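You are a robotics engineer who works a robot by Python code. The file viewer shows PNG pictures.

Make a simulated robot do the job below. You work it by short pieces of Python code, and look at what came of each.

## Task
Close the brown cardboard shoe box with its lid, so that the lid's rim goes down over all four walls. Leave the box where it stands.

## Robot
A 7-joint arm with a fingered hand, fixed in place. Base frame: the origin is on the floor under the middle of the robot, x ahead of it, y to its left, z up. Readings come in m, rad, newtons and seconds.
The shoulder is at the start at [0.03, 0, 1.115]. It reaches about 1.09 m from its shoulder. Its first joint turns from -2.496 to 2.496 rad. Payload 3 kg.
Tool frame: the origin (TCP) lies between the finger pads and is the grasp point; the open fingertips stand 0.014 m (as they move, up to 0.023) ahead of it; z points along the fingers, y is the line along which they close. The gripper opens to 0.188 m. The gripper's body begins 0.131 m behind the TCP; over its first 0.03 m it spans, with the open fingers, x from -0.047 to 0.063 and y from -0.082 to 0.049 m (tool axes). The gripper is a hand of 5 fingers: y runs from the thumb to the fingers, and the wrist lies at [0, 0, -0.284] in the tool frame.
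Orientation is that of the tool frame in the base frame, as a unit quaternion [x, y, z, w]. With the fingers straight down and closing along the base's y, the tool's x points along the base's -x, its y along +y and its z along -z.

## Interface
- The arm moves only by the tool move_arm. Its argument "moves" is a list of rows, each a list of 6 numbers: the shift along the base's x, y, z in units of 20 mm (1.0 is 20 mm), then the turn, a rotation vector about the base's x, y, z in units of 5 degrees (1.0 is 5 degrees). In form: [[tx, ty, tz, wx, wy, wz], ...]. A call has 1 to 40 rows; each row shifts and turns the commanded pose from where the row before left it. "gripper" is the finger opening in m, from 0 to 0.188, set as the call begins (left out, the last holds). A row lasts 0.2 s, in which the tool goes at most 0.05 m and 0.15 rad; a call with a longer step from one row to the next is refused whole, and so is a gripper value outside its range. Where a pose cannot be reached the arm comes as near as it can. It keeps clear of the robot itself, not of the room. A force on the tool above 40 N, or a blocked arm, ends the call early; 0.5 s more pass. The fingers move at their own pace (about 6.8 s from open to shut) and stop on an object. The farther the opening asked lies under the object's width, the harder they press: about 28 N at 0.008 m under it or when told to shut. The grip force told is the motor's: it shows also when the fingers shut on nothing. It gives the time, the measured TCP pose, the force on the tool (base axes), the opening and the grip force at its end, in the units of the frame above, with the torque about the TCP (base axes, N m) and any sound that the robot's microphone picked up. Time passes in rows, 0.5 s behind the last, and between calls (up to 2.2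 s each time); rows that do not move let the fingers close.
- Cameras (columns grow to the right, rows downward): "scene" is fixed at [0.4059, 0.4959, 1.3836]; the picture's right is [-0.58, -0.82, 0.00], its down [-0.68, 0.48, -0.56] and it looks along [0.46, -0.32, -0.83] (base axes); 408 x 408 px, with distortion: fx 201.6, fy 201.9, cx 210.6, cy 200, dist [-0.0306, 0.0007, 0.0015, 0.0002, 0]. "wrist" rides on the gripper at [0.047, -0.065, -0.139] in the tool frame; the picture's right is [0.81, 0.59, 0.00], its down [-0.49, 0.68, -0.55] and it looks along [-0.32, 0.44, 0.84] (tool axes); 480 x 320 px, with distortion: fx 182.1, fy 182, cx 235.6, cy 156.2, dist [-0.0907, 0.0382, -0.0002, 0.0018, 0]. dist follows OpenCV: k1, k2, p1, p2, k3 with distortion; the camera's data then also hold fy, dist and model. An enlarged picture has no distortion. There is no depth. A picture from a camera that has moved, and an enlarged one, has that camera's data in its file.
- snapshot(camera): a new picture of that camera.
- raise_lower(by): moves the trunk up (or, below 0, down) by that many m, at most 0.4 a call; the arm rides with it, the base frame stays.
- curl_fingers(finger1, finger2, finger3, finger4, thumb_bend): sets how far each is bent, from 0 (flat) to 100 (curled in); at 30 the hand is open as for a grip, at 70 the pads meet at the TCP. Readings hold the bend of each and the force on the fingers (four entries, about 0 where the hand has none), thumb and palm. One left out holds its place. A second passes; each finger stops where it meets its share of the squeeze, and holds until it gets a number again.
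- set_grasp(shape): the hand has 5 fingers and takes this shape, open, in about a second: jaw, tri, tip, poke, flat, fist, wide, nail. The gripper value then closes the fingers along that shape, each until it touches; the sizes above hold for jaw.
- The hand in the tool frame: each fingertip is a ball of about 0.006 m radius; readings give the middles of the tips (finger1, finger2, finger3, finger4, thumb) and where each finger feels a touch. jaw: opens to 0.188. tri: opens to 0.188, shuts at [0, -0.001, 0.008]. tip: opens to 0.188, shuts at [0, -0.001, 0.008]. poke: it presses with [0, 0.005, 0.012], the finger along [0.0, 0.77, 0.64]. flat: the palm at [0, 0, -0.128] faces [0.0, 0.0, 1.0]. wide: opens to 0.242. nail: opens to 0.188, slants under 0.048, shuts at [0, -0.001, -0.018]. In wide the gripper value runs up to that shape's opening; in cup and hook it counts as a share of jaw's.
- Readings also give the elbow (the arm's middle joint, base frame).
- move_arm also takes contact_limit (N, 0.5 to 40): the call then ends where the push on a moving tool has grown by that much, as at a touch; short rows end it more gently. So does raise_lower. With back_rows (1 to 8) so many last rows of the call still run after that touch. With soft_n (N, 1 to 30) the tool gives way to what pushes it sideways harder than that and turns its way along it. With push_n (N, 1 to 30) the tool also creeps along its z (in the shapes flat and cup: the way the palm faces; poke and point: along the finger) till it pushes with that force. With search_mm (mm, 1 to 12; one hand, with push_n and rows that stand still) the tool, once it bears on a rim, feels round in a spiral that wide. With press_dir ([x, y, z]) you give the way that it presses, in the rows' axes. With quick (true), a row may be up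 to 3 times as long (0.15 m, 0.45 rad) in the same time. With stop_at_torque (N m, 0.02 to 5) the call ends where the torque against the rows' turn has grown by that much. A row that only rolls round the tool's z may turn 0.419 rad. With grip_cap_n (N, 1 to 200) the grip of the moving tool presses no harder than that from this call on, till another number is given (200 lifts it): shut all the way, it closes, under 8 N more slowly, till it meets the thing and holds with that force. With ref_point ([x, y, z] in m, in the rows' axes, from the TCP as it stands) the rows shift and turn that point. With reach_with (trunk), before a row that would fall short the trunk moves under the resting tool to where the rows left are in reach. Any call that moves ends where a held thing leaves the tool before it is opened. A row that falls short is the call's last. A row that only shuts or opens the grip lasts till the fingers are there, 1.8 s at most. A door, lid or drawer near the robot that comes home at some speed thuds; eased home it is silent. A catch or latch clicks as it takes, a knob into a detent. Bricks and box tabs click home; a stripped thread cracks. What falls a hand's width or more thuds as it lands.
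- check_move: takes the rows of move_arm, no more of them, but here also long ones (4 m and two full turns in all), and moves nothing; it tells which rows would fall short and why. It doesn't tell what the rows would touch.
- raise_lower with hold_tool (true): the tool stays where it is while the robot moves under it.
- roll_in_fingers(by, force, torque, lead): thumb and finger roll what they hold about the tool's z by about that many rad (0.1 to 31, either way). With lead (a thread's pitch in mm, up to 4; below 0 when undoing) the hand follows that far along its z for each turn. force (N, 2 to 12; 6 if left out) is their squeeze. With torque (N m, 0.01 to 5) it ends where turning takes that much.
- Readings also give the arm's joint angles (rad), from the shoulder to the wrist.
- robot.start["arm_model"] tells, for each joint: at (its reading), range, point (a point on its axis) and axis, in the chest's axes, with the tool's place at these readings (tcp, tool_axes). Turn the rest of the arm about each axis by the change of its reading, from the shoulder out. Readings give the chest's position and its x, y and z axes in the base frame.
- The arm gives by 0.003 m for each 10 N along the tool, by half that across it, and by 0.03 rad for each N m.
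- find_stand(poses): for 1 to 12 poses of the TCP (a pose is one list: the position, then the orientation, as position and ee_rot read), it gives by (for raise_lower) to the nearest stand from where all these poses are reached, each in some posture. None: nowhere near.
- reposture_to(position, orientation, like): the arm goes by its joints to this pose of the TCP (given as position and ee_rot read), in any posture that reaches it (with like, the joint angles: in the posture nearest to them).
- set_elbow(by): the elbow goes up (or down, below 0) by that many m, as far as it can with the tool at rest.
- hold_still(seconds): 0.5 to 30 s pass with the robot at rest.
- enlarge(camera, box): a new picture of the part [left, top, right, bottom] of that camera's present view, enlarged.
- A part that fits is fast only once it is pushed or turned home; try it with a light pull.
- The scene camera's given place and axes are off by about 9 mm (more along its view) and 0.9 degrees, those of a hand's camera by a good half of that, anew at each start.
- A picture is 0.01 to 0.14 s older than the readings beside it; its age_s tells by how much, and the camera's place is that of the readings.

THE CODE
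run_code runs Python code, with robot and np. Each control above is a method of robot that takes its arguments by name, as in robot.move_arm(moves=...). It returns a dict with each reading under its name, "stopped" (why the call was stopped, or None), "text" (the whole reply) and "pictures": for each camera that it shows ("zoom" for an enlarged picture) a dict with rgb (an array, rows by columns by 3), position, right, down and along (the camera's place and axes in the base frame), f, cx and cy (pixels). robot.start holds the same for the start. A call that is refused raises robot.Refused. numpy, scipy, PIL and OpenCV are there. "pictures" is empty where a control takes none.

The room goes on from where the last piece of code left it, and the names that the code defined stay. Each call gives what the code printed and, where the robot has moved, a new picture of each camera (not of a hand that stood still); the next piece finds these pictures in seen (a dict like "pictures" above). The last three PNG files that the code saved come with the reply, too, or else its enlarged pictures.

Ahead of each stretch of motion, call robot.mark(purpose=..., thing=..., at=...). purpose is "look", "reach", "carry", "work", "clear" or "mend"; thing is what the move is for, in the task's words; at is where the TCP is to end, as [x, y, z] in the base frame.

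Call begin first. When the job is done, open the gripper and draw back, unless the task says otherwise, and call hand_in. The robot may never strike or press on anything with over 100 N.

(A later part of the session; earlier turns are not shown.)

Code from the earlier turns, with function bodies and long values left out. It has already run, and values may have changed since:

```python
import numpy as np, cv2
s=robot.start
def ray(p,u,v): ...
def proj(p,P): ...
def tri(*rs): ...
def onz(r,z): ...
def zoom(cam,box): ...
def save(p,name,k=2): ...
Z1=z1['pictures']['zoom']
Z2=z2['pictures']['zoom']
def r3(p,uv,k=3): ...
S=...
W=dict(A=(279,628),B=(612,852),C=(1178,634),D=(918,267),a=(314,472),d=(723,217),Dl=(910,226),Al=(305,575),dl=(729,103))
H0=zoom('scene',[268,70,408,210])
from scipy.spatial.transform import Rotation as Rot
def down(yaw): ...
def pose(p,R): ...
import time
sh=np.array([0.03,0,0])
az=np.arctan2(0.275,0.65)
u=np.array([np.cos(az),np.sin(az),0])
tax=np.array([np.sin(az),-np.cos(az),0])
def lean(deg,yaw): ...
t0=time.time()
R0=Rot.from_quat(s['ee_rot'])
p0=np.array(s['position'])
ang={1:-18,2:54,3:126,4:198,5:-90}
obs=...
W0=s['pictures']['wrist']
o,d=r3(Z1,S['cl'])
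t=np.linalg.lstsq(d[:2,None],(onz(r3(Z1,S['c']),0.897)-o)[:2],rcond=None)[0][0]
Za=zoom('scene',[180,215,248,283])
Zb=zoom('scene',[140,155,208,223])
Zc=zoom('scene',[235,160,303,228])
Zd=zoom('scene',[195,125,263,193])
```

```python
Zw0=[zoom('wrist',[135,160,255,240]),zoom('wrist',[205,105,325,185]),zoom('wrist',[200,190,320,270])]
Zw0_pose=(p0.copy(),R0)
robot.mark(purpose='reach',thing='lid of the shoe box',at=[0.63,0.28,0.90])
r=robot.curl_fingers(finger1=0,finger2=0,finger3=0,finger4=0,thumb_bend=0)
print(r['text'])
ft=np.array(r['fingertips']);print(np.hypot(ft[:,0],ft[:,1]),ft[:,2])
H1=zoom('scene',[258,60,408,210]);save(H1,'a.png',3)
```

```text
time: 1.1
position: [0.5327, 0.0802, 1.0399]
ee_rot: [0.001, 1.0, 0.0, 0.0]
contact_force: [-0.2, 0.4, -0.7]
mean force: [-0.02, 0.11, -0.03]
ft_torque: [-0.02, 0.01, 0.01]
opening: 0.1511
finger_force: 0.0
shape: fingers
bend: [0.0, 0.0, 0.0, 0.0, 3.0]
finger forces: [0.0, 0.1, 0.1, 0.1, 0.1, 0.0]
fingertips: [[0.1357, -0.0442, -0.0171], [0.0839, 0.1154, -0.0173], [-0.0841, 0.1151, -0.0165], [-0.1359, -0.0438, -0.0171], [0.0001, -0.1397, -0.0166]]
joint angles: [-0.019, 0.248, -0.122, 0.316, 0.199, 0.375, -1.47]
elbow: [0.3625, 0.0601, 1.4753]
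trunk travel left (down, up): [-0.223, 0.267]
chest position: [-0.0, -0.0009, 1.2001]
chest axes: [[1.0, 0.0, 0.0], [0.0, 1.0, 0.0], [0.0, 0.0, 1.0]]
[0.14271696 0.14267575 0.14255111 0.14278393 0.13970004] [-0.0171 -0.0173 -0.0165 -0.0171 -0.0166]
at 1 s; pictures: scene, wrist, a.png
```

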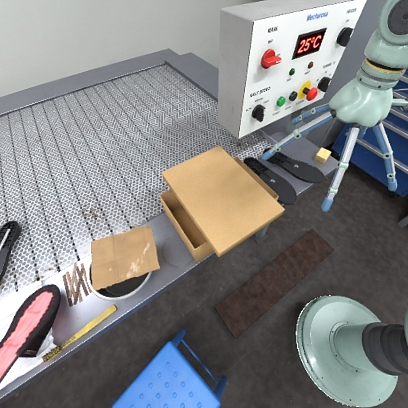

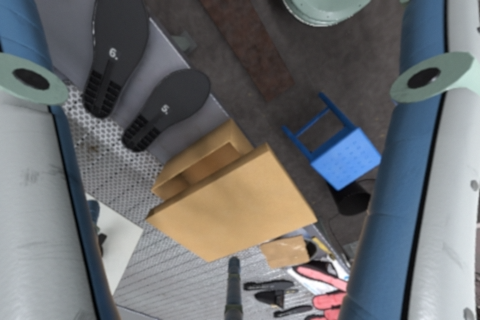

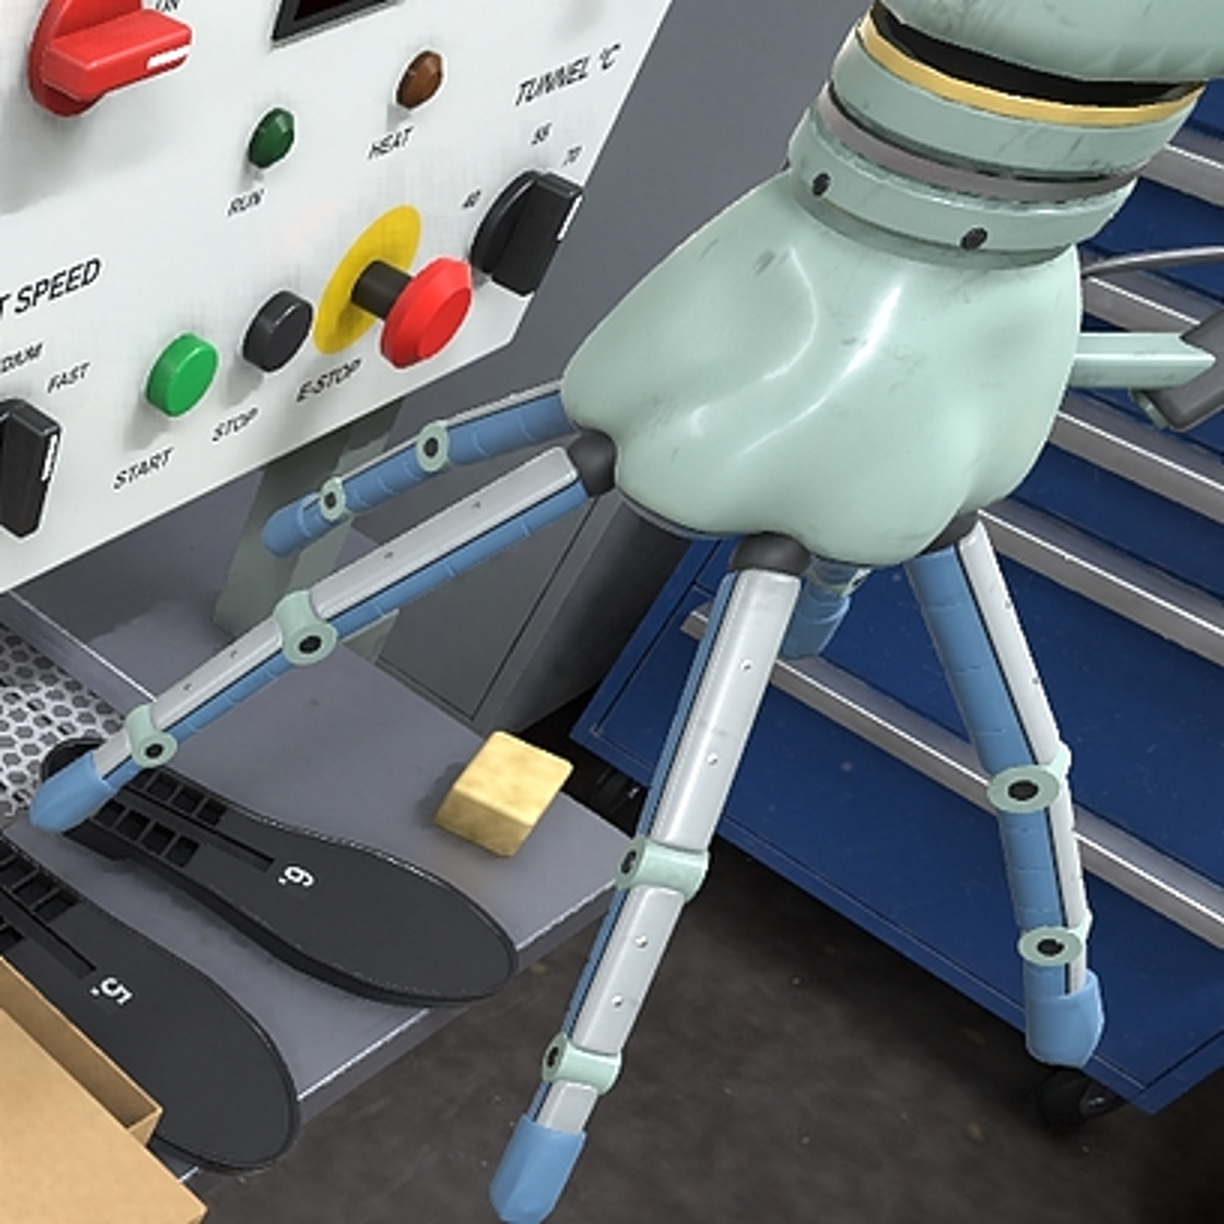

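```python
obs1={1:[(945,525),(1030,780),(1055,940),(1066,1040)],2:[(770,560),(665,868),(580,1062),(522,1200)],3:[(590,465),(303,628),(148,738),(55,808)],4:[(432,440),(332,494),(282,538)]}
for f,pts in obs1.items():
    a=np.radians(ang[f]);er=R0.apply([np.cos(a),np.sin(a),0]);n=R0.apply([-np.sin(a),np.cos(a),0]);ez=R0.apply([0,0,1])
    o_=[]
    for uv in pts:
        o,d=r3(H1,uv);X=o+d*((p0-o)@n)/(d@n);o_.append((round((X-p0)@er,4),round((X-p0)@ez,4)))
    tip=p0+er*0.1427+ez*-0.017
    dd=np.diff(np.array(o_),axis=0)
    print(f,np.array(o_).tolist(),np.degrees(np.arctan2(dd[:,0],dd[:,1])).round(1),np.hypot(*dd.T).round(4),'tip proj',(proj(H1,tip)*3+1).round(0),'d.n',round(d@n,2))
Wa=zoom('wrist',[135,150,255,230]);Wb=zoom('wrist',[200,105,320,185]);Wc=zoom('wrist',[200,195,320,275])
save(Wa,'a.png',3);save(Wb,'b.png',3);save(Wc,'c.png',3)
```

```text
1 [[0.0432, -0.1285], [0.0945, -0.079], [0.1259, -0.0413], [0.1465, -0.0151]] [46.  39.8 38.2] [0.0713 0.0491 0.0333] tip proj [1055. 1029.] d.n -0.77
2 [[0.0459, -0.1316], [0.0992, -0.0864], [0.1274, -0.0481], [0.1499, -0.0198]] [49.7 36.4 38.5] [0.0699 0.0476 0.0362] tip proj [ 517. 1183.] d.n -0.32
3 [[0.0373, -0.1267], [0.0893, -0.0789], [0.1202, -0.0405], [0.1407, -0.0128]] [47.4 38.8 36.5] [0.0706 0.0493 0.0345] tip proj [ 52. 798.] d.n 0.7
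4 [[0.096, -0.0773], [0.1265, -0.0402], [0.1411, -0.0141]] [39.4 29.2] [0.048  0.0299] tip proj [283. 528.] d.n 0.57
at 1 s; pictures: a.png, b.png, c.png
```

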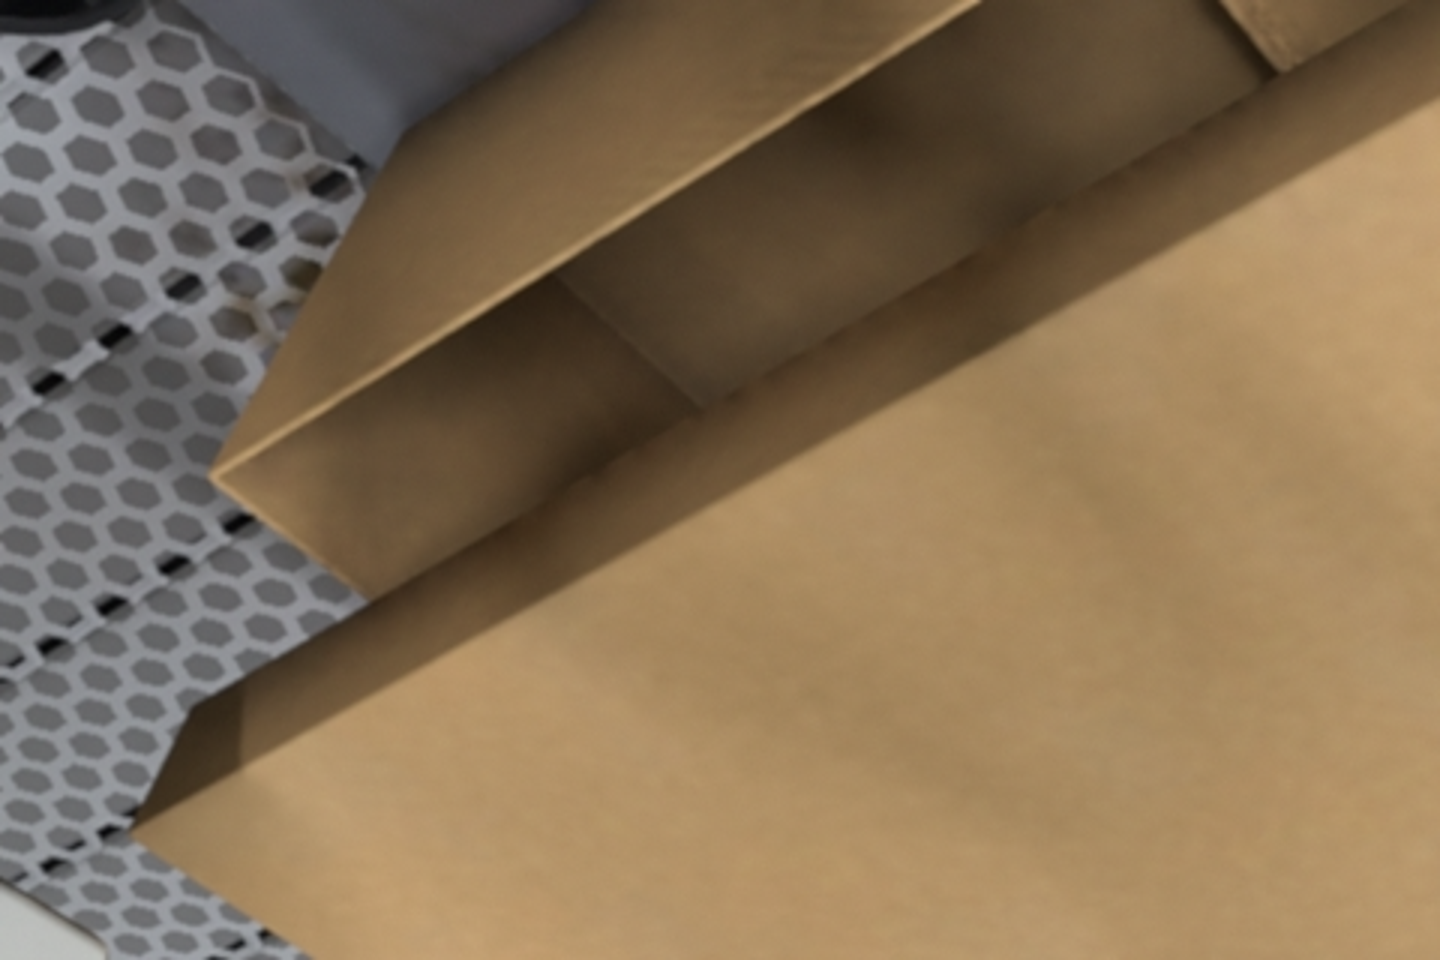

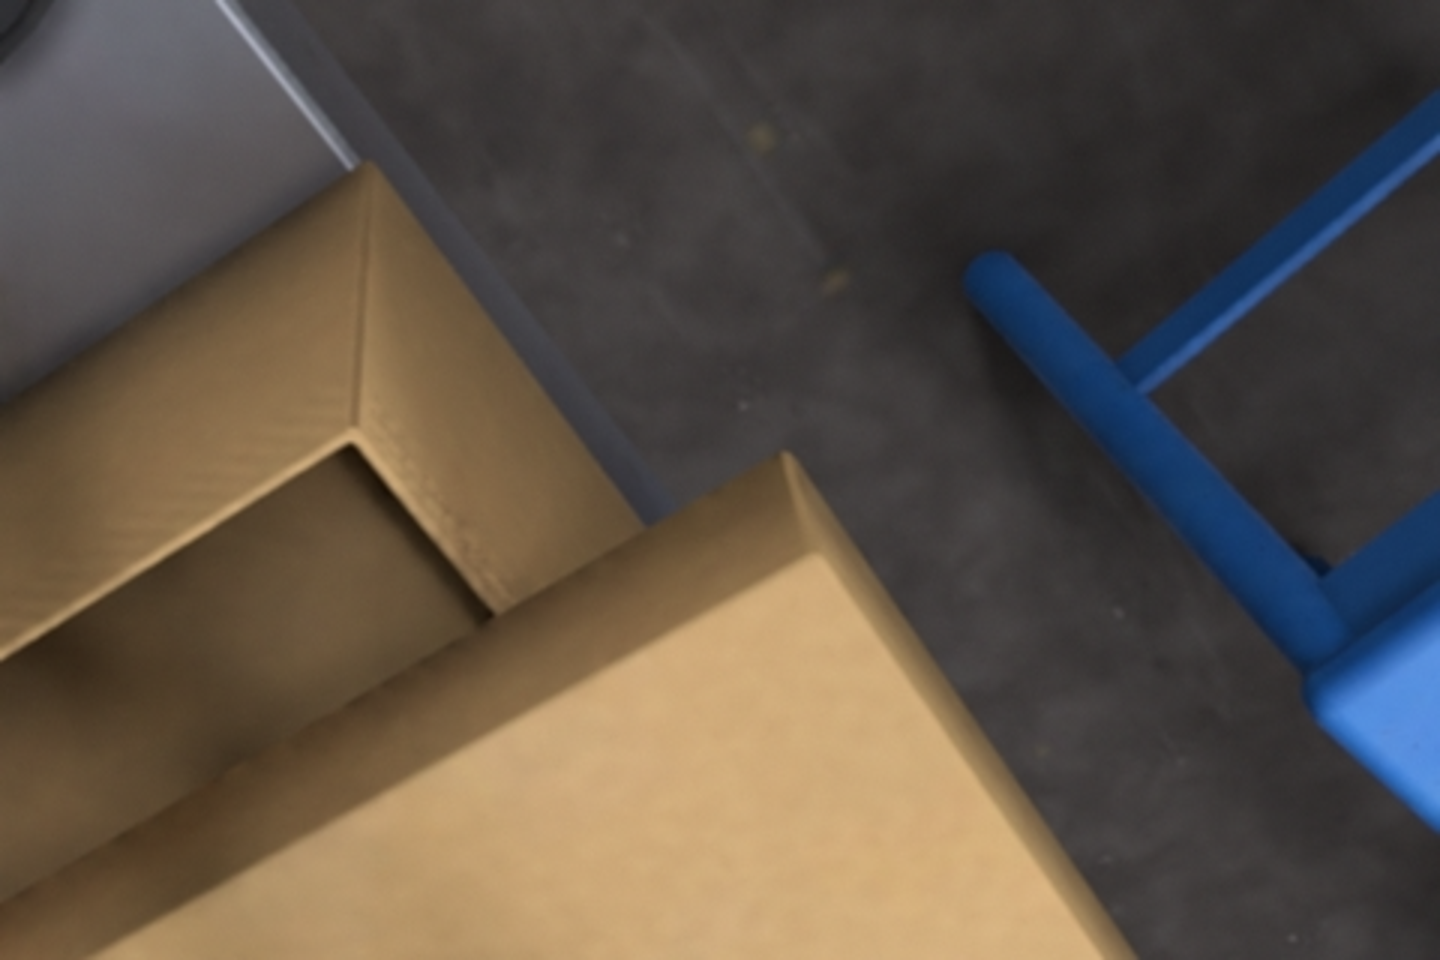

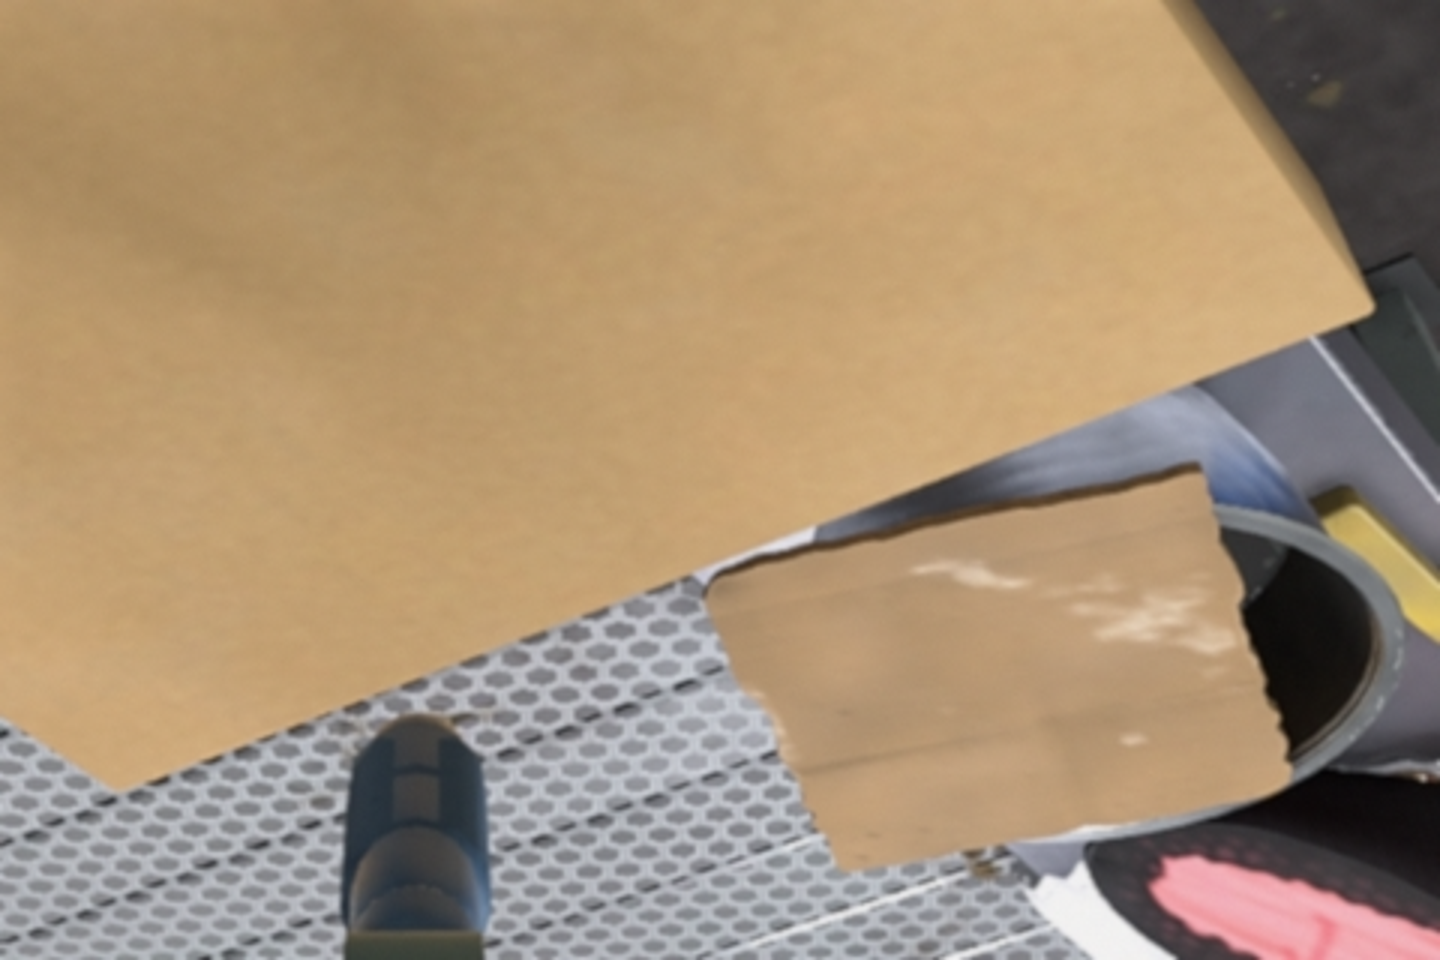

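```python
cur_p=p0.copy();cur_R=R0
def rowto(pa,Ra,pb,Rb): return list((np.array(pb)-pa)/.02)+list((Rb*Ra.inv()).as_rotvec(degrees=True)/5)
def chk(poses):
    rows=[];pa,Ra=cur_p,cur_R
    for pb,Rb in poses: rows.append([float(v) for v in rowto(pa,Ra,pb,Rb)]);pa,Ra=np.array(pb),Rb
    return robot.check_move(moves=rows)['text']
print(chk([(sh+u*0.6+[0,0,0.9],lean(0,0))]))
for z in (0.7,0.8,0.88,0.95,1.03,1.1):
    out=[]
    for tilt in (0,6,12):
        lo,hi=0.5,0.8
        for i in range(8):
            m=(lo+hi)/2
            if 'would fall short' in chk([(sh+u*m+[0,0,z],lean(tilt,0))]): hi=m
            else: lo=m
        out.append(round(lo,3))
    print(z,out)
```

```text
every row is in reach
fingertips at the last pose, as now bent (base frame): [[0.446, 0.19, 0.917], [0.498, 0.349, 0.917], [0.666, 0.349, 0.917], [0.718, 0.19, 0.917], [0.583, 0.094, 0.917]]
0.7 [0.611, 0.644, 0.673]
0.8 [0.645, 0.677, 0.709]
0.88 [0.655, 0.689, 0.72]
0.95 [0.655, 0.689, 0.723]
1.03 [0.646, 0.679, 0.714]
1.1 [0.628, 0.663, 0.698]
at 1 s; pictures: scene, wrist
```

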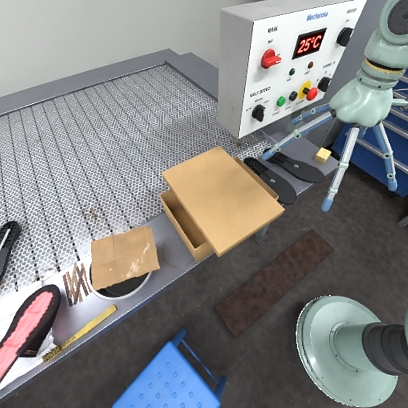

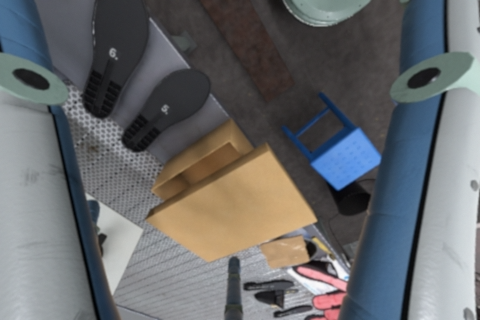

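```python
W1=robot.snapshot(camera='wrist');print(W1['text']);W1=W1['pictures']['wrist']
save(W1,'a.png',3);save(Zd,'b.png',3)
Ze=zoom('scene',[205,0,345,140]);save(Ze,'c.png',3)
```

```text
taken
at 1 s; pictures: a.png, b.png, c.png
```

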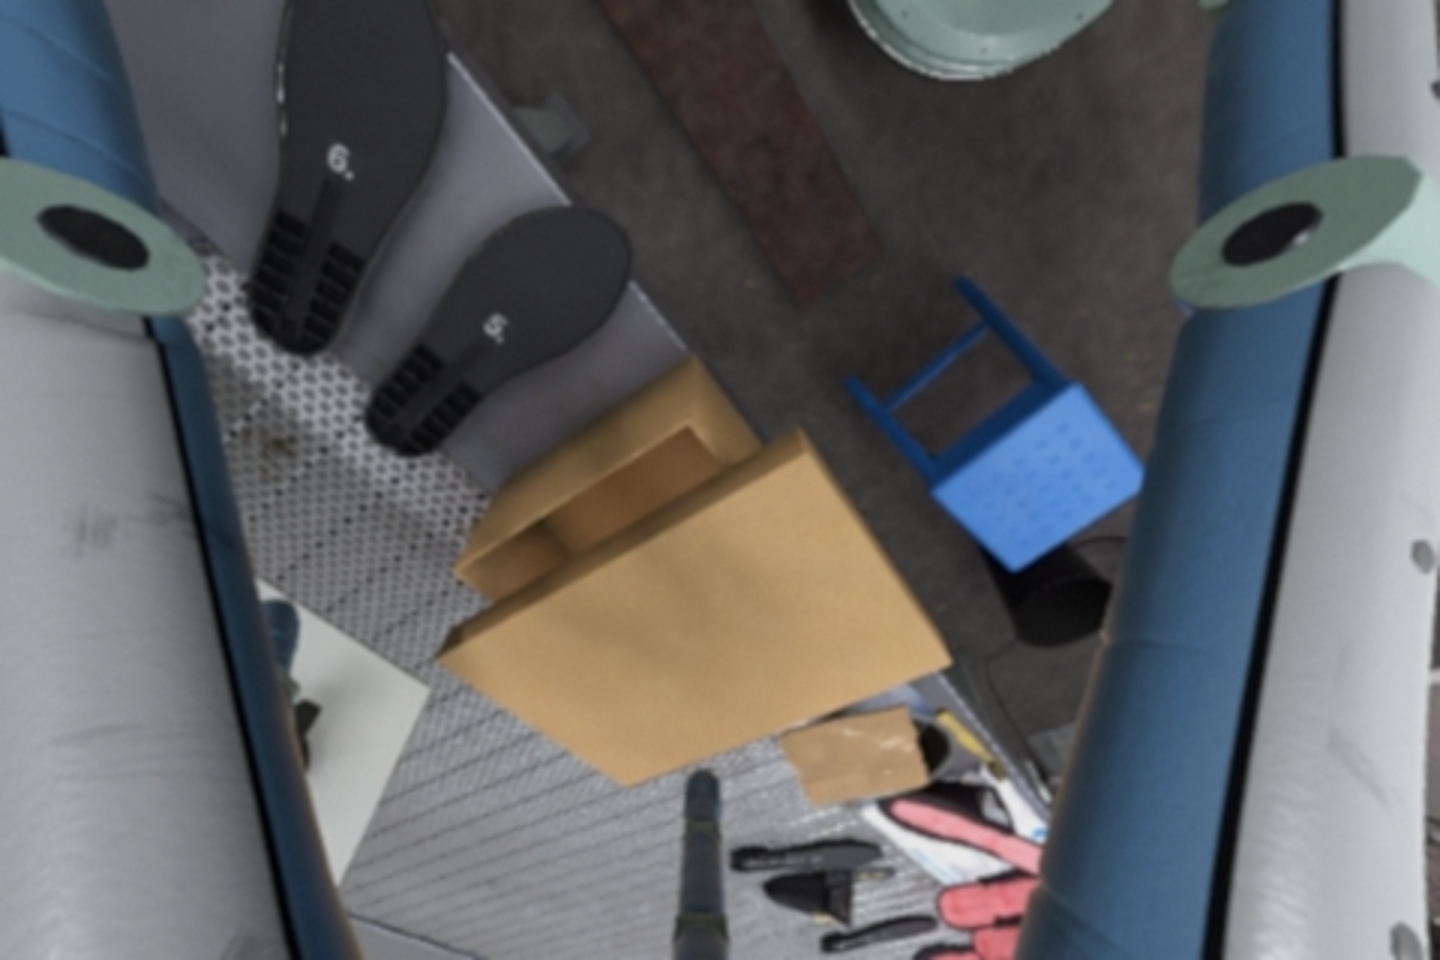

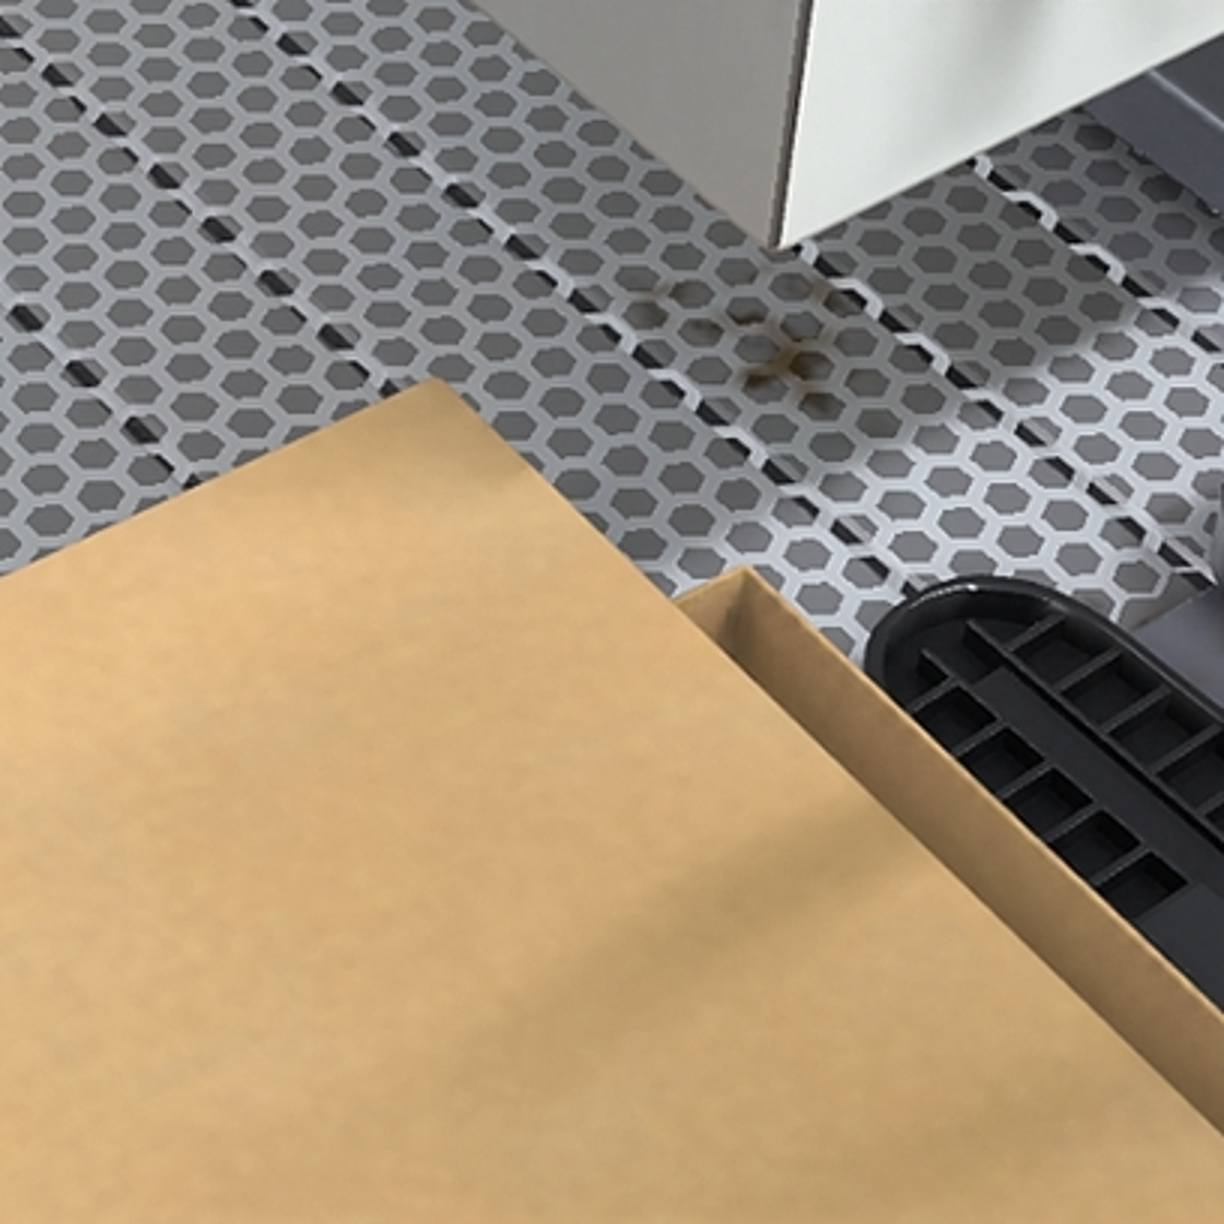

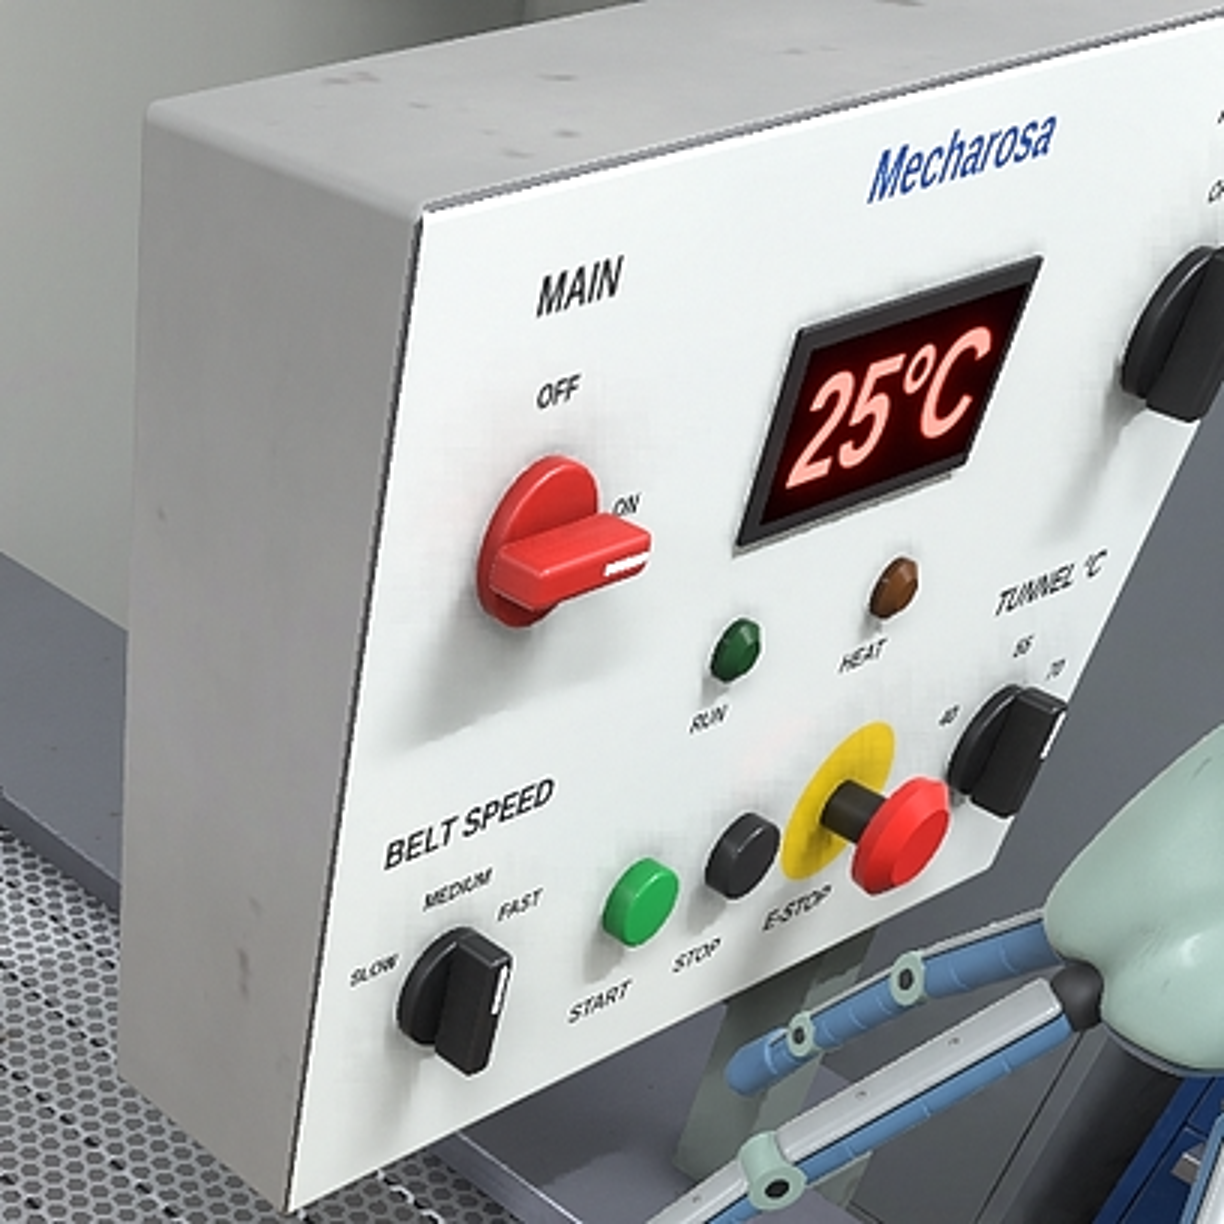

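```python
from scipy.optimize import least_squares
def corr(p,c):
    M=np.stack([p['right'],p['down'],p['along']],1)
    U,_,V=np.linalg.svd(M);M=U@V
    M2=M@Rot.from_rotvec(c[3:6]).as_matrix()
    q={k:v for k,v in p.items()}
    q['position']=np.array(p['position'])+M@c[:3];q['right'],q['down'],q['along']=M2.T
    return q
names=dict(cs=np.zeros(6),cw=np.zeros(6),box=np.array([0.68,0.275,-0.02,0.205,0.293,0.897,0.79]),lid=np.array([0.68,0.275,-0.02,0.304,0.217,0.028]),
 fin=np.array([0.081,-0.068,0.096,-0.021,0.0935,-0.080,0.125,-0.042,0.008,0.007]),
 d5=np.array([0.68,0.03,0.8]),d6=np.array([0.68,-0.1,0.8]),pc=np.array([0.766,0.141,0.991]))
sg=dict(a=(1,-1),b=(1,1),c=(-1,1),d=(-1,-1))
def rect(v,k,z):
    sx,sy=sg[k.lower()];c,s_=np.cos(v[2]),np.sin(v[2]);x,y=sx*v[3]/2,sy*v[4]/2
    return np.array([v[0]+c*x-s_*y,v[1]+s_*x+c*y,z])
def point(X,k,cam=None):
    if isinstance(k,tuple):
        f,j,b,pp,RR=k;F=X['fin'];i=(0 if b==30 else 4)+(0 if j==2 else 2)
        a=np.radians(ang[f]);er=RR.apply([np.cos(a),np.sin(a),0]);n=RR.apply([-np.sin(a),np.cos(a),0]);ez=RR.apply([0,0,1])
        c=pp+er*F[i]+ez*F[i+1]
        return c+n*np.sign((cam['position']-c)@n)*F[8 if j==2 else 9]
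    if k in X: return X[k]
    if k[0] in 'abcd': return rect(X['box'],k[0],X['box'][6] if len(k)>1 else X['box'][5])
    return rect(X['lid'],k[0],X['box'][5]+(0 if len(k)>1 else X['lid'][5]))
OB=[]
def add(cam,p,d,sig):
    for k,uv in (d.items() if isinstance(d,dict) else d): OB.append((cam,p,k,(np.array(uv,float)+.5)/3-.5,sig))
add('cs',Za,dict(c=(269,625),cl=(311,857),C=(706,691),Cl=(699,764)),1)
add('cs',Zb,dict(B=(393,318),b=(349,718)),1)
add('cs',Zc,dict(d=(791,657),D=(894,886),Dl=(835,988),d5=(631,381),d6=(1069,124)),1)
add('cs',Zd,dict(A=(436,375),a=(746,565),pc=(785,249)),1)
add('cw',Wa,dict(a=(207,476),al=(405,130),A=(129,830),Al=(192,708)),1)
add('cw',Wb,dict(d=(354,428),dl=(370,159),D=(817,551),Dl=(788,449)),1)
add('cw',Wc,dict(B=(121,793),C=(1379,312),Cl=(1322,187)),1)
add('cw',W1,dict(d6=(350,175),pc=(431,690)),0.5)
add('cw',Z2,dict(d5=(395,72),pc=(265,686)),0.6)
K=lambda f,j,b:(f,j,b,p0,R0)
add('cs',H0,[(K(1,2,30),(935,768)),(K(1,3,30),(873,927)),(K(2,2,30),(569,832)),(K(2,3,30),(477,1006)),(K(3,2,30),(282,635)),(K(3,3,30),(162,769)),(K(4,2,30),(387,444)),(K(4,3,30),(296,550))],0.8)
add('cs',H1,[(K(1,2,0),(1022,790)),(K(1,3,0),(1049,947)),(K(2,2,0),(627,862)),(K(2,3,0),(552,1056)),(K(3,2,0),(310,644)),(K(3,3,0),(154,751)),(K(4,2,0),(431,447)),(K(4,3,0),(330,499))],0.8)
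add('cw',W0,[(K(5,2,30),(301,313)),(K(5,3,30),(387,157)),(K(1,2,30),(1081,307)),(K(1,3,30),(1001,157))],1)
add('cw',W1,[(K(5,2,0),(94,237)),(K(1,2,0),(1272,234))],1.5)
def pack(X): return np.concatenate([X[k] for k in X])
def unpack(v,T):
    X={};i=0
    for k in T: X[k]=v[i:i+len(T[k])];i+=len(T[k])
    return X
def res(v,T,show=False):
    X=unpack(v,T);o=[];cache={}
    for cam,p,k,uv,sig in OB:
        if id(p) not in cache: cache[id(p)]=corr(p,X[cam])
        q=cache[id(p)];e=proj(q,point(X,k,q))-uv
        if show: print(cam,k[:3],e.round(1),end='; ')
        o+=list(e/sig)
    o+=list(X['cs']/np.array([.006,.006,.009,.01,.01,.01]))+list(X['cw']/np.array([.004,.004,.005,.006,.006,.006]))
    F=X['fin'];
    l=lambda a,b:np.hypot(*(np.array(a)-b))
    o+=[(l(F[0:2],F[2:4])-l(F[4:6],F[6:8]))/.0003,(l(F[2:4],[.1,.008])-l(F[6:8],[.1427,-.017]))/.0005,(l(F[2:4],[.1,.008])-0.030)/.003]
    return np.array(o)
sol=least_squares(res,pack(names),args=(names,),x_scale=0.01,loss='soft_l1');X=unpack(sol.x,names);res(sol.x,names,True)
sd=unpack(np.sqrt(np.diag(np.linalg.inv(sol.jac.T@sol.jac))),names)
print()
for k in X: print(k,X[k].round(4),sd[k].round(4))
```

```text
cs c [-0.3 -0.4]; cs cl [0.2 0.3]; cs C [ 0.  -0.2]; cs Cl [-0.  -0.4]; cs B [-0.7  0.5]; cs b [0.1 0.3]; cs d [-0.7 -0.1]; cs D [-0.1  0.7]; cs Dl [ 0.7 -1. ]; cs d5 [0.1 0.2]; cs d6 [0.  0.1]; cs A [0.1 0.9]; cs a [ 0.  -0.3]; cs pc [-0.1 -0.9]; cw a [ 0.2 -0.2]; cw al [-0.3  0.4]; cw A [-0.4  1.3]; cw Al [ 0.3 -0.4]; cw d [ 0.3 -0.2]; cw dl [ 0.1 -0.5]; cw D [0.8 0. ]; cw Dl [ 0.  -0.3]; cw B [-0.3  0.2]; cw C [-0.3 -0.1]; cw Cl [-0.3  0.1]; cw d6 [-0.  0.]; cw pc [-0.1  0.1]; cw d5 [-0.1  0.1]; cw pc [ 0.6 -0.4]; cs (1, 2, 30) [-1.   0.3]; cs (1, 3, 30) [ 0.2 -0.1]; cs (2, 2, 30) [-0.5 -0.2]; cs (2, 3, 30)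 [-1.1  0.3]; cs (3, 2, 30) [-0.3 -0. ]; cs (3, 3, 30) [-0.3 -0.4]; cs (4, 2, 30) [0.1 0.1]; cs (4, 3, 30) [-0.2 -0.1]; cs (1, 2, 0) [0.8 0. ]; cs (1, 3, 0) [0.4 0.1]; cs (2, 2, 0) [ 0.6 -0.1]; cs (2, 3, 0) [0.1 0.1]; cs (3, 2, 0) [0.5 0.4]; cs (3, 3, 0) [0.4 0. ]; cs (4, 2, 0) [ 0.2 -0. ]; cs (4, 3, 0) [0.2 0.4]; cw (5, 2, 30) [-1.3 -0.2]; cw (5, 3, 30) [0.6 0.9]; cw (1, 2, 30) [0.1 0.8]; cw (1, 3, 30) [ 0.2 -0.2]; cw (5, 2, 0) [ 0.3 -0.6]; cw (1, 2, 0) [-0.5 -0.4]; 
cs [-0.0031 -0.0015  0.      0.0001  0.0003  0.003 ] [0.0037 0.0031 0.0047 0.0019 0.0026 0.0017]
cw [ 0.0022 -0.0111  0.0075  0.0056  0.0001  0.0013] [0.0003 0.002  0.002  0.0019 0.0019 0.0018]
box [ 0.6838  0.2729 -0.0231  0.2086  0.2992  0.8855  0.7751] [0.0022 0.0026 0.0022 0.0029 0.0041 0.0054 0.0069]
lid [ 0.6837  0.2731 -0.0225  0.31    0.2201  0.0296] [0.0022 0.0026 0.0021 0.0042 0.003  0.0006]
fin [ 0.0805 -0.0702  0.0961 -0.0246  0.0915 -0.0798  0.1224 -0.0428  0.0069
  0.0066] [0.0011 0.0029 0.0013 0.0033 0.0012 0.0029 0.0016 0.0032 0.0004 0.0004]
d5 [0.6782 0.0295 0.7903] [0.0023 0.0012 0.0068]
d6 [ 0.6747 -0.1033  0.7913] [0.0025 0.0031 0.0071]
pc [0.7698 0.1374 0.9795] [0.0033 0.0011 0.0043]
at 1 s; pictures: none, as the robot has not moved
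```

```python
Ls=np.array([0.072,0.049,0.030]);A30=np.radians([34.5,18,8]);A0=np.radians([48.3,39.8,35.2])
def fing(f,b):
    A=A0+(A30-A0)*b/30
    r_=0.040+np.concatenate([[0],np.cumsum(Ls*np.sin(A))]);z=-0.1275+np.concatenate([[0],np.cumsum(Ls*np.cos(A))])
    a=np.radians(ang[f]);return np.stack([r_*np.cos(a),r_*np.sin(a),z],1)
LL,LW,LH=0.308,0.219,0.029
ts=np.linspace(0,1,16)[:,None]
def sdbox(Pp,c,h):
    q=np.abs(Pp-c)-h;return np.linalg.norm(np.maximum(q,0),axis=-1)+np.minimum(q.max(-1),0)
def gap(f,b,t,Rg):
    J=Rg.apply(fing(f,b))+t
    pts=np.concatenate([J[1]+(J[2]-J[1])*ts,J[2]+(J[3]-J[2])*ts]);rad=np.concatenate([np.full(16,.007),np.full(16,.006)])
    c=np.array([0,0,-LH/2]);h=np.array([LL,LW,LH])/2
    d=sdbox(pts,c,h)-rad;i=d.argmin();cp=np.clip(pts[i],c-h,c+h);n=pts[i]-cp;n/=np.linalg.norm(n)+1e-12
    return d[i],cp,n,J[3]
def grasp(e,dy,dz,al,be,ga=0): return np.array([-e,dy,dz]),Rot.from_rotvec([-be,-al,0],degrees=True)*down(ga)
def contact(f,t,Rg):
    for b in np.arange(0,45,1.):
        g=gap(f,b,t,Rg)
        if g[0]<=0:
            if b==0: return 0,g
            g0=gap(f,b-1,t,Rg)[0];b=b-1+g0/(g0-g[0]);return b,gap(f,b,t,Rg)
    return None,g
def report(*a):
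    t,Rg=grasp(*a);w=t-0.32*Rg.apply([0,0,1]);Cc=np.array([X['box'][0]-0.03,X['box'][1],0]);y0=X['box'][2]
    print(a,'radius',[round(np.linalg.norm((Cc+Rot.from_euler('z',y0+q).apply(w))[:2]),3) for q in (0,np.pi/2)])
    for f in (5,2,3,1,4):
        g0=gap(f,0,t,Rg);b,g=contact(f,t,Rg)
        print('  f',f,'open gap %.4f'%g0[0],'open tip',g0[3].round(3),'bend',None if b is None else round(b,1),'tip',g[3].round(3),'cp',g[1].round(3),'n ang %.0f'%np.degrees(np.arcsin(g[2][2])))
report(0.055,0.012,-0.008,0,0)
report(0.055,0.012,-0.012,6,4)
report(0.06,0.008,-0.012,6,4)
report(0.06,0.004,-0.012,7,6)
```

```text
(0.055, 0.012, -0.008, 0, 0) radius [np.float64(0.664), np.float64(0.677)]
  f 5 open gap 0.0165 open tip [-0.055 -0.13   0.009] bend 10.4 tip [-0.055 -0.117 -0.001] cp [-0.055 -0.11   0.   ] n ang 24
  f 2 open gap 0.0141 open tip [-0.139  0.127  0.009] bend 10.3 tip [-0.131  0.116 -0.001] cp [-0.13  0.11  0.  ] n ang 25
  f 3 open gap 0.0141 open tip [0.029 0.127 0.009] bend 10.3 tip [ 0.021  0.116 -0.001] cp [0.02 0.11 0.  ] n ang 25
  f 1 open gap 0.0295 open tip [-0.19  -0.032  0.009] bend 21.1 tip [-0.163 -0.023 -0.01 ] cp [-0.154 -0.022  0.   ] n ang 13
  f 4 open gap 0.0034 open tip [ 0.08  -0.032  0.009] bend 3.2 tip [ 0.077 -0.031  0.006] cp [ 0.077 -0.031  0.   ] n ang 90
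(0.055, 0.012, -0.012, 6, 4) radius [np.float64(0.645), np.float64(0.645)]
  f 5 open gap 0.0186 open tip [-0.057 -0.129  0.015] bend 11.3 tip [-0.056 -0.115  0.003] cp [-0.056 -0.11   0.   ] n ang 28
  f 2 open gap 0.0058 open tip [-0.14   0.128 -0.011] bend 5.2 tip [-0.135  0.122 -0.016] cp [-0.131  0.11   0.   ] n ang 21
  f 3 open gap 0.0136 open tip [0.027 0.128 0.006] bend 10.0 tip [ 0.02   0.117 -0.004] cp [0.018 0.11  0.   ] n ang 11
  f 1 open gap 0.0241 open tip [-0.192 -0.031 -0.006] bend 19.7 tip [-0.164 -0.024 -0.022] cp [-0.154 -0.02   0.   ] n ang 11
  f 4 open gap 0.0165 open tip [ 0.078 -0.03   0.023] bend 14.5 tip [ 0.061 -0.025  0.006] cp [ 0.061 -0.025  0.   ] n ang 90
(0.06, 0.008, -0.012, 6, 4) radius [np.float64(0.639), np.float64(0.647)]
  f 5 open gap 0.0217 open tip [-0.062 -0.133  0.015] bend 13.5 tip [-0.061 -0.116  0.001] cp [-0.061 -0.11   0.   ] n ang 24
  f 2 open gap 0.0023 open tip [-0.145  0.124 -0.011] bend 1.9 tip [-0.143  0.122 -0.013] cp [-0.139  0.11   0.   ] n ang 28
  f 3 open gap 0.0101 open tip [0.022 0.124 0.006] bend 7.1 tip [ 0.017  0.116 -0.001] cp [0.016 0.11  0.   ] n ang 20
  f 1 open gap 0.0281 open tip [-0.197 -0.035 -0.006] bend 23.9 tip [-0.163 -0.026 -0.025] cp [-0.154 -0.023  0.   ] n ang 8
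  f 4 open gap 0.0165 open tip [ 0.073 -0.034  0.023] bend 14.5 tip [ 0.056 -0.029  0.006] cp [ 0.056 -0.029  0.   ] n ang 90
(0.06, 0.004, -0.012, 7, 6) radius [np.float64(0.638), np.float64(0.639)]
  f 5 open gap 0.0270 open tip [-0.063 -0.136  0.02 ] bend 16.6 tip [-0.061 -0.115  0.002] cp [-0.061 -0.11   0.   ] n ang 18
  f 2 open gap -0.0030 open tip [-0.144  0.12  -0.017] bend 0 tip [-0.144  0.12  -0.017] cp [-0.14  0.11  0.  ] n ang 18
  f 3 open gap 0.0058 open tip [0.022 0.121 0.003] bend 4.1 tip [ 0.019  0.116 -0.001] cp [0.018 0.11  0.   ] n ang 25
  f 1 open gap 0.0280 open tip [-0.197 -0.039 -0.007] bend 24.0 tip [-0.163 -0.031 -0.025] cp [-0.154 -0.025  0.   ] n ang 35
  f 4 open gap 0.0203 open tip [ 0.072 -0.037  0.026] bend 17.7 tip [ 0.052 -0.032  0.006] cp [ 0.052 -0.032  0.   ] n ang 90
at 1 s; pictures: none, as the robot has not moved
```

```python
report(0.055,0.020,-0.022,7,3,0)
report(0.058,0.020,-0.022,6.5,3,-3)
report(0.06,0.022,-0.022,6.5,2.5,-3)
def lidT(v,ztop): return np.array([v[0],v[1],ztop]),Rot.from_euler('z',v[2])
def tool_for(Lp,LR,G): return Lp+LR.apply(G[0]),LR*G[1]
G=grasp(0.058,0.020,-0.022,6.5,3,-3)
Lp,LR=lidT(X['lid'],X['box'][5]+X['lid'][5])
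gp,gR=tool_for(Lp,LR,G);print(gp,gR.as_quat())
seq=[(gp+[0,0,0.06],gR),(gp,gR),(gp+[0,0,0.025],gR)]+[tool_for(Lp+[0,0,0.025],Rot.from_euler('z',a,degrees=True)*LR,G) for a in (30,60,90)]+[tool_for(Lp+[0,0,-0.028],Rot.from_euler('z',90,degrees=True)*LR,G)]
print(chk(seq))
for pp,RR in seq[2:]:
    print('tcp',pp.round(3),'cam',(pp+RR.apply([0.047,-0.065,-0.139])).round(3),'cam back',(pp+RR.apply(np.array([0.047,-0.065,-0.139])-0.03*np.array([-0.32,0.44,0.84]))).round(3),'thumb',(pp+RR.apply(fing(5,10))).round(3).tolist(),'f1',(pp+RR.apply(fing(1,0)))[1:].round(3).tolist())
Zec=corr(Ze,X['cs'])
for nm,uv in dict(top=(425,212),main=(540,545),belt=(440,985),estop=(838,800)).items():
    o,d=r3(Zec,uv);print(nm,(o+d*(0.769-o[0])/d[0]).round(3))
```

```text
(0.055, 0.02, -0.022, 7, 3, 0) radius [np.float64(0.642), np.float64(0.641)]
  f 5 open gap 0.0050 open tip [-0.058 -0.121  0.003] bend 3.2 tip [-0.057 -0.117 -0.001] cp [-0.058 -0.11   0.   ] n ang 42
  f 2 open gap 0.0075 open tip [-0.14   0.136 -0.021] bend 7.7 tip [-0.133  0.127 -0.028] cp [-0.127  0.11   0.   ] n ang 25
  f 3 open gap 0.0173 open tip [ 0.026  0.136 -0.001] bend 14.3 tip [ 0.017  0.12  -0.015] cp [0.011 0.11  0.   ] n ang 11
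  f 1 open gap 0.0174 open tip [-0.192 -0.023 -0.019] bend 16.2 tip [-0.169 -0.018 -0.032] cp [-0.154 -0.012  0.   ] n ang 22
  f 4 open gap 0.0081 open tip [ 0.077 -0.023  0.014] bend 6.7 tip [ 0.07  -0.02   0.006] cp [ 0.07 -0.02  0.  ] n ang 90
(0.058, 0.02, -0.022, 6.5, 3, -3) radius [np.float64(0.641), np.float64(0.641)]
  f 5 open gap 0.0043 open tip [-0.068 -0.121  0.002] bend 2.8 tip [-0.067 -0.118 -0.001] cp [-0.068 -0.11   0.   ] n ang 37
  f 2 open gap 0.0111 open tip [-0.137  0.14  -0.02 ] bend 11.5 tip [-0.127  0.127 -0.03 ] cp [-0.123  0.11   0.   ] n ang 14
  f 3 open gap 0.0136 open tip [ 0.029  0.132 -0.   ] bend 11.2 tip [ 0.021  0.12  -0.012] cp [0.016 0.11  0.   ] n ang 21
  f 1 open gap 0.0215 open tip [-0.197 -0.016 -0.018] bend 20.3 tip [-0.168 -0.01  -0.035] cp [-0.154 -0.005  0.   ] n ang 7
  f 4 open gap 0.0070 open tip [ 0.072 -0.03   0.013] bend 5.8 tip [ 0.066 -0.027  0.006] cp [ 0.066 -0.027  0.   ] n ang 90
(0.06, 0.022, -0.022, 6.5, 2.5, -3) radius [np.float64(0.639), np.float64(0.641)]
  f 5 open gap 0.0022 open tip [-0.07  -0.119  0.001] bend 1.4 tip [-0.069 -0.118 -0.001] cp [-0.07 -0.11  0.  ] n ang 40
  f 2 open gap 0.0131 open tip [-0.139  0.142 -0.019] bend 13.6 tip [-0.127  0.126 -0.03 ] cp [-0.124  0.11   0.   ] n ang 10
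  f 3 open gap 0.0156 open tip [0.027 0.134 0.001] bend 12.9 tip [ 0.018  0.12  -0.013] cp [0.012 0.11  0.   ] n ang 14
  f 1 open gap 0.0230 open tip [-0.199 -0.014 -0.019] bend 22.0 tip [-0.167 -0.007 -0.036] cp [-0.154 -0.003  0.   ] n ang 25
  f 4 open gap 0.0066 open tip [ 0.07  -0.028  0.013] bend 5.4 tip [ 0.064 -0.026  0.006] cp [ 0.064 -0.026  0.   ] n ang 90
[0.62618641 0.29437635 0.89316057] [ 0.03735928  0.99734971 -0.02531434  0.05707031]
every row is in reach
fingertips at the last pose, as now bent (base frame): [[0.696, 0.075, 0.868], [0.541, 0.139, 0.867], [0.553, 0.306, 0.886], [0.715, 0.345, 0.9], [0.801, 0.203, 0.889]]
tcp [0.626 0.294 0.918] cam [0.559 0.241 1.054] cam back [0.546 0.23  1.078] thumb [[0.609, 0.262, 1.047], [0.611, 0.209, 0.997], [0.613, 0.181, 0.957], [0.615, 0.166, 0.931]] f1 [[0.527, 0.276, 0.988], [0.501, 0.267, 0.948], [0.487, 0.261, 0.922]]
tcp [0.623 0.263 0.918] cam [0.592 0.183 1.054] cam back [0.586 0.166 1.078] thumb [[0.625, 0.226, 1.047], [0.653, 0.181, 0.997], [0.669, 0.158, 0.957], [0.678, 0.146, 0.931]] f1 [[0.546, 0.197, 0.988], [0.528, 0.176, 0.948], [0.519, 0.164, 0.922]]
tcp [0.637 0.234 0.918] cam [0.649 0.149 1.054] cam back [0.652 0.132 1.078] thumb [[0.656, 0.202, 1.047], [0.703, 0.178, 0.997], [0.729, 0.166, 0.957], [0.742, 0.16, 0.931]] f1 [[0.602, 0.139, 0.988], [0.598, 0.111, 0.948], [0.595, 0.096, 0.922]]
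tcp [0.662 0.216 0.918] cam [0.716 0.148 1.054] cam back [0.727 0.135 1.078] thumb [[0.695, 0.198, 1.047], [0.748, 0.2, 0.997], [0.776, 0.203, 0.957], [0.791, 0.205, 0.931]] f1 [[0.681, 0.116, 0.988], [0.69, 0.09, 0.948], [0.696, 0.076, 0.922]]
tcp [0.662 0.216 0.865] cam [0.716 0.148 1.001] cam back [0.727 0.135 1.025] thumb [[0.695, 0.198, 0.994], [0.748, 0.2, 0.944], [0.776, 0.203, 0.904], [0.791, 0.205, 0.878]] f1 [[0.681, 0.116, 0.935], [0.69, 0.09, 0.895], [0.696, 0.076, 0.869]]
top [0.769 0.14  1.265]
main [0.769 0.077 1.185]
belt [0.769 0.081 1.051]
estop [ 0.769 -0.128  1.054]
at 1 s; pictures: scene, wrist
```

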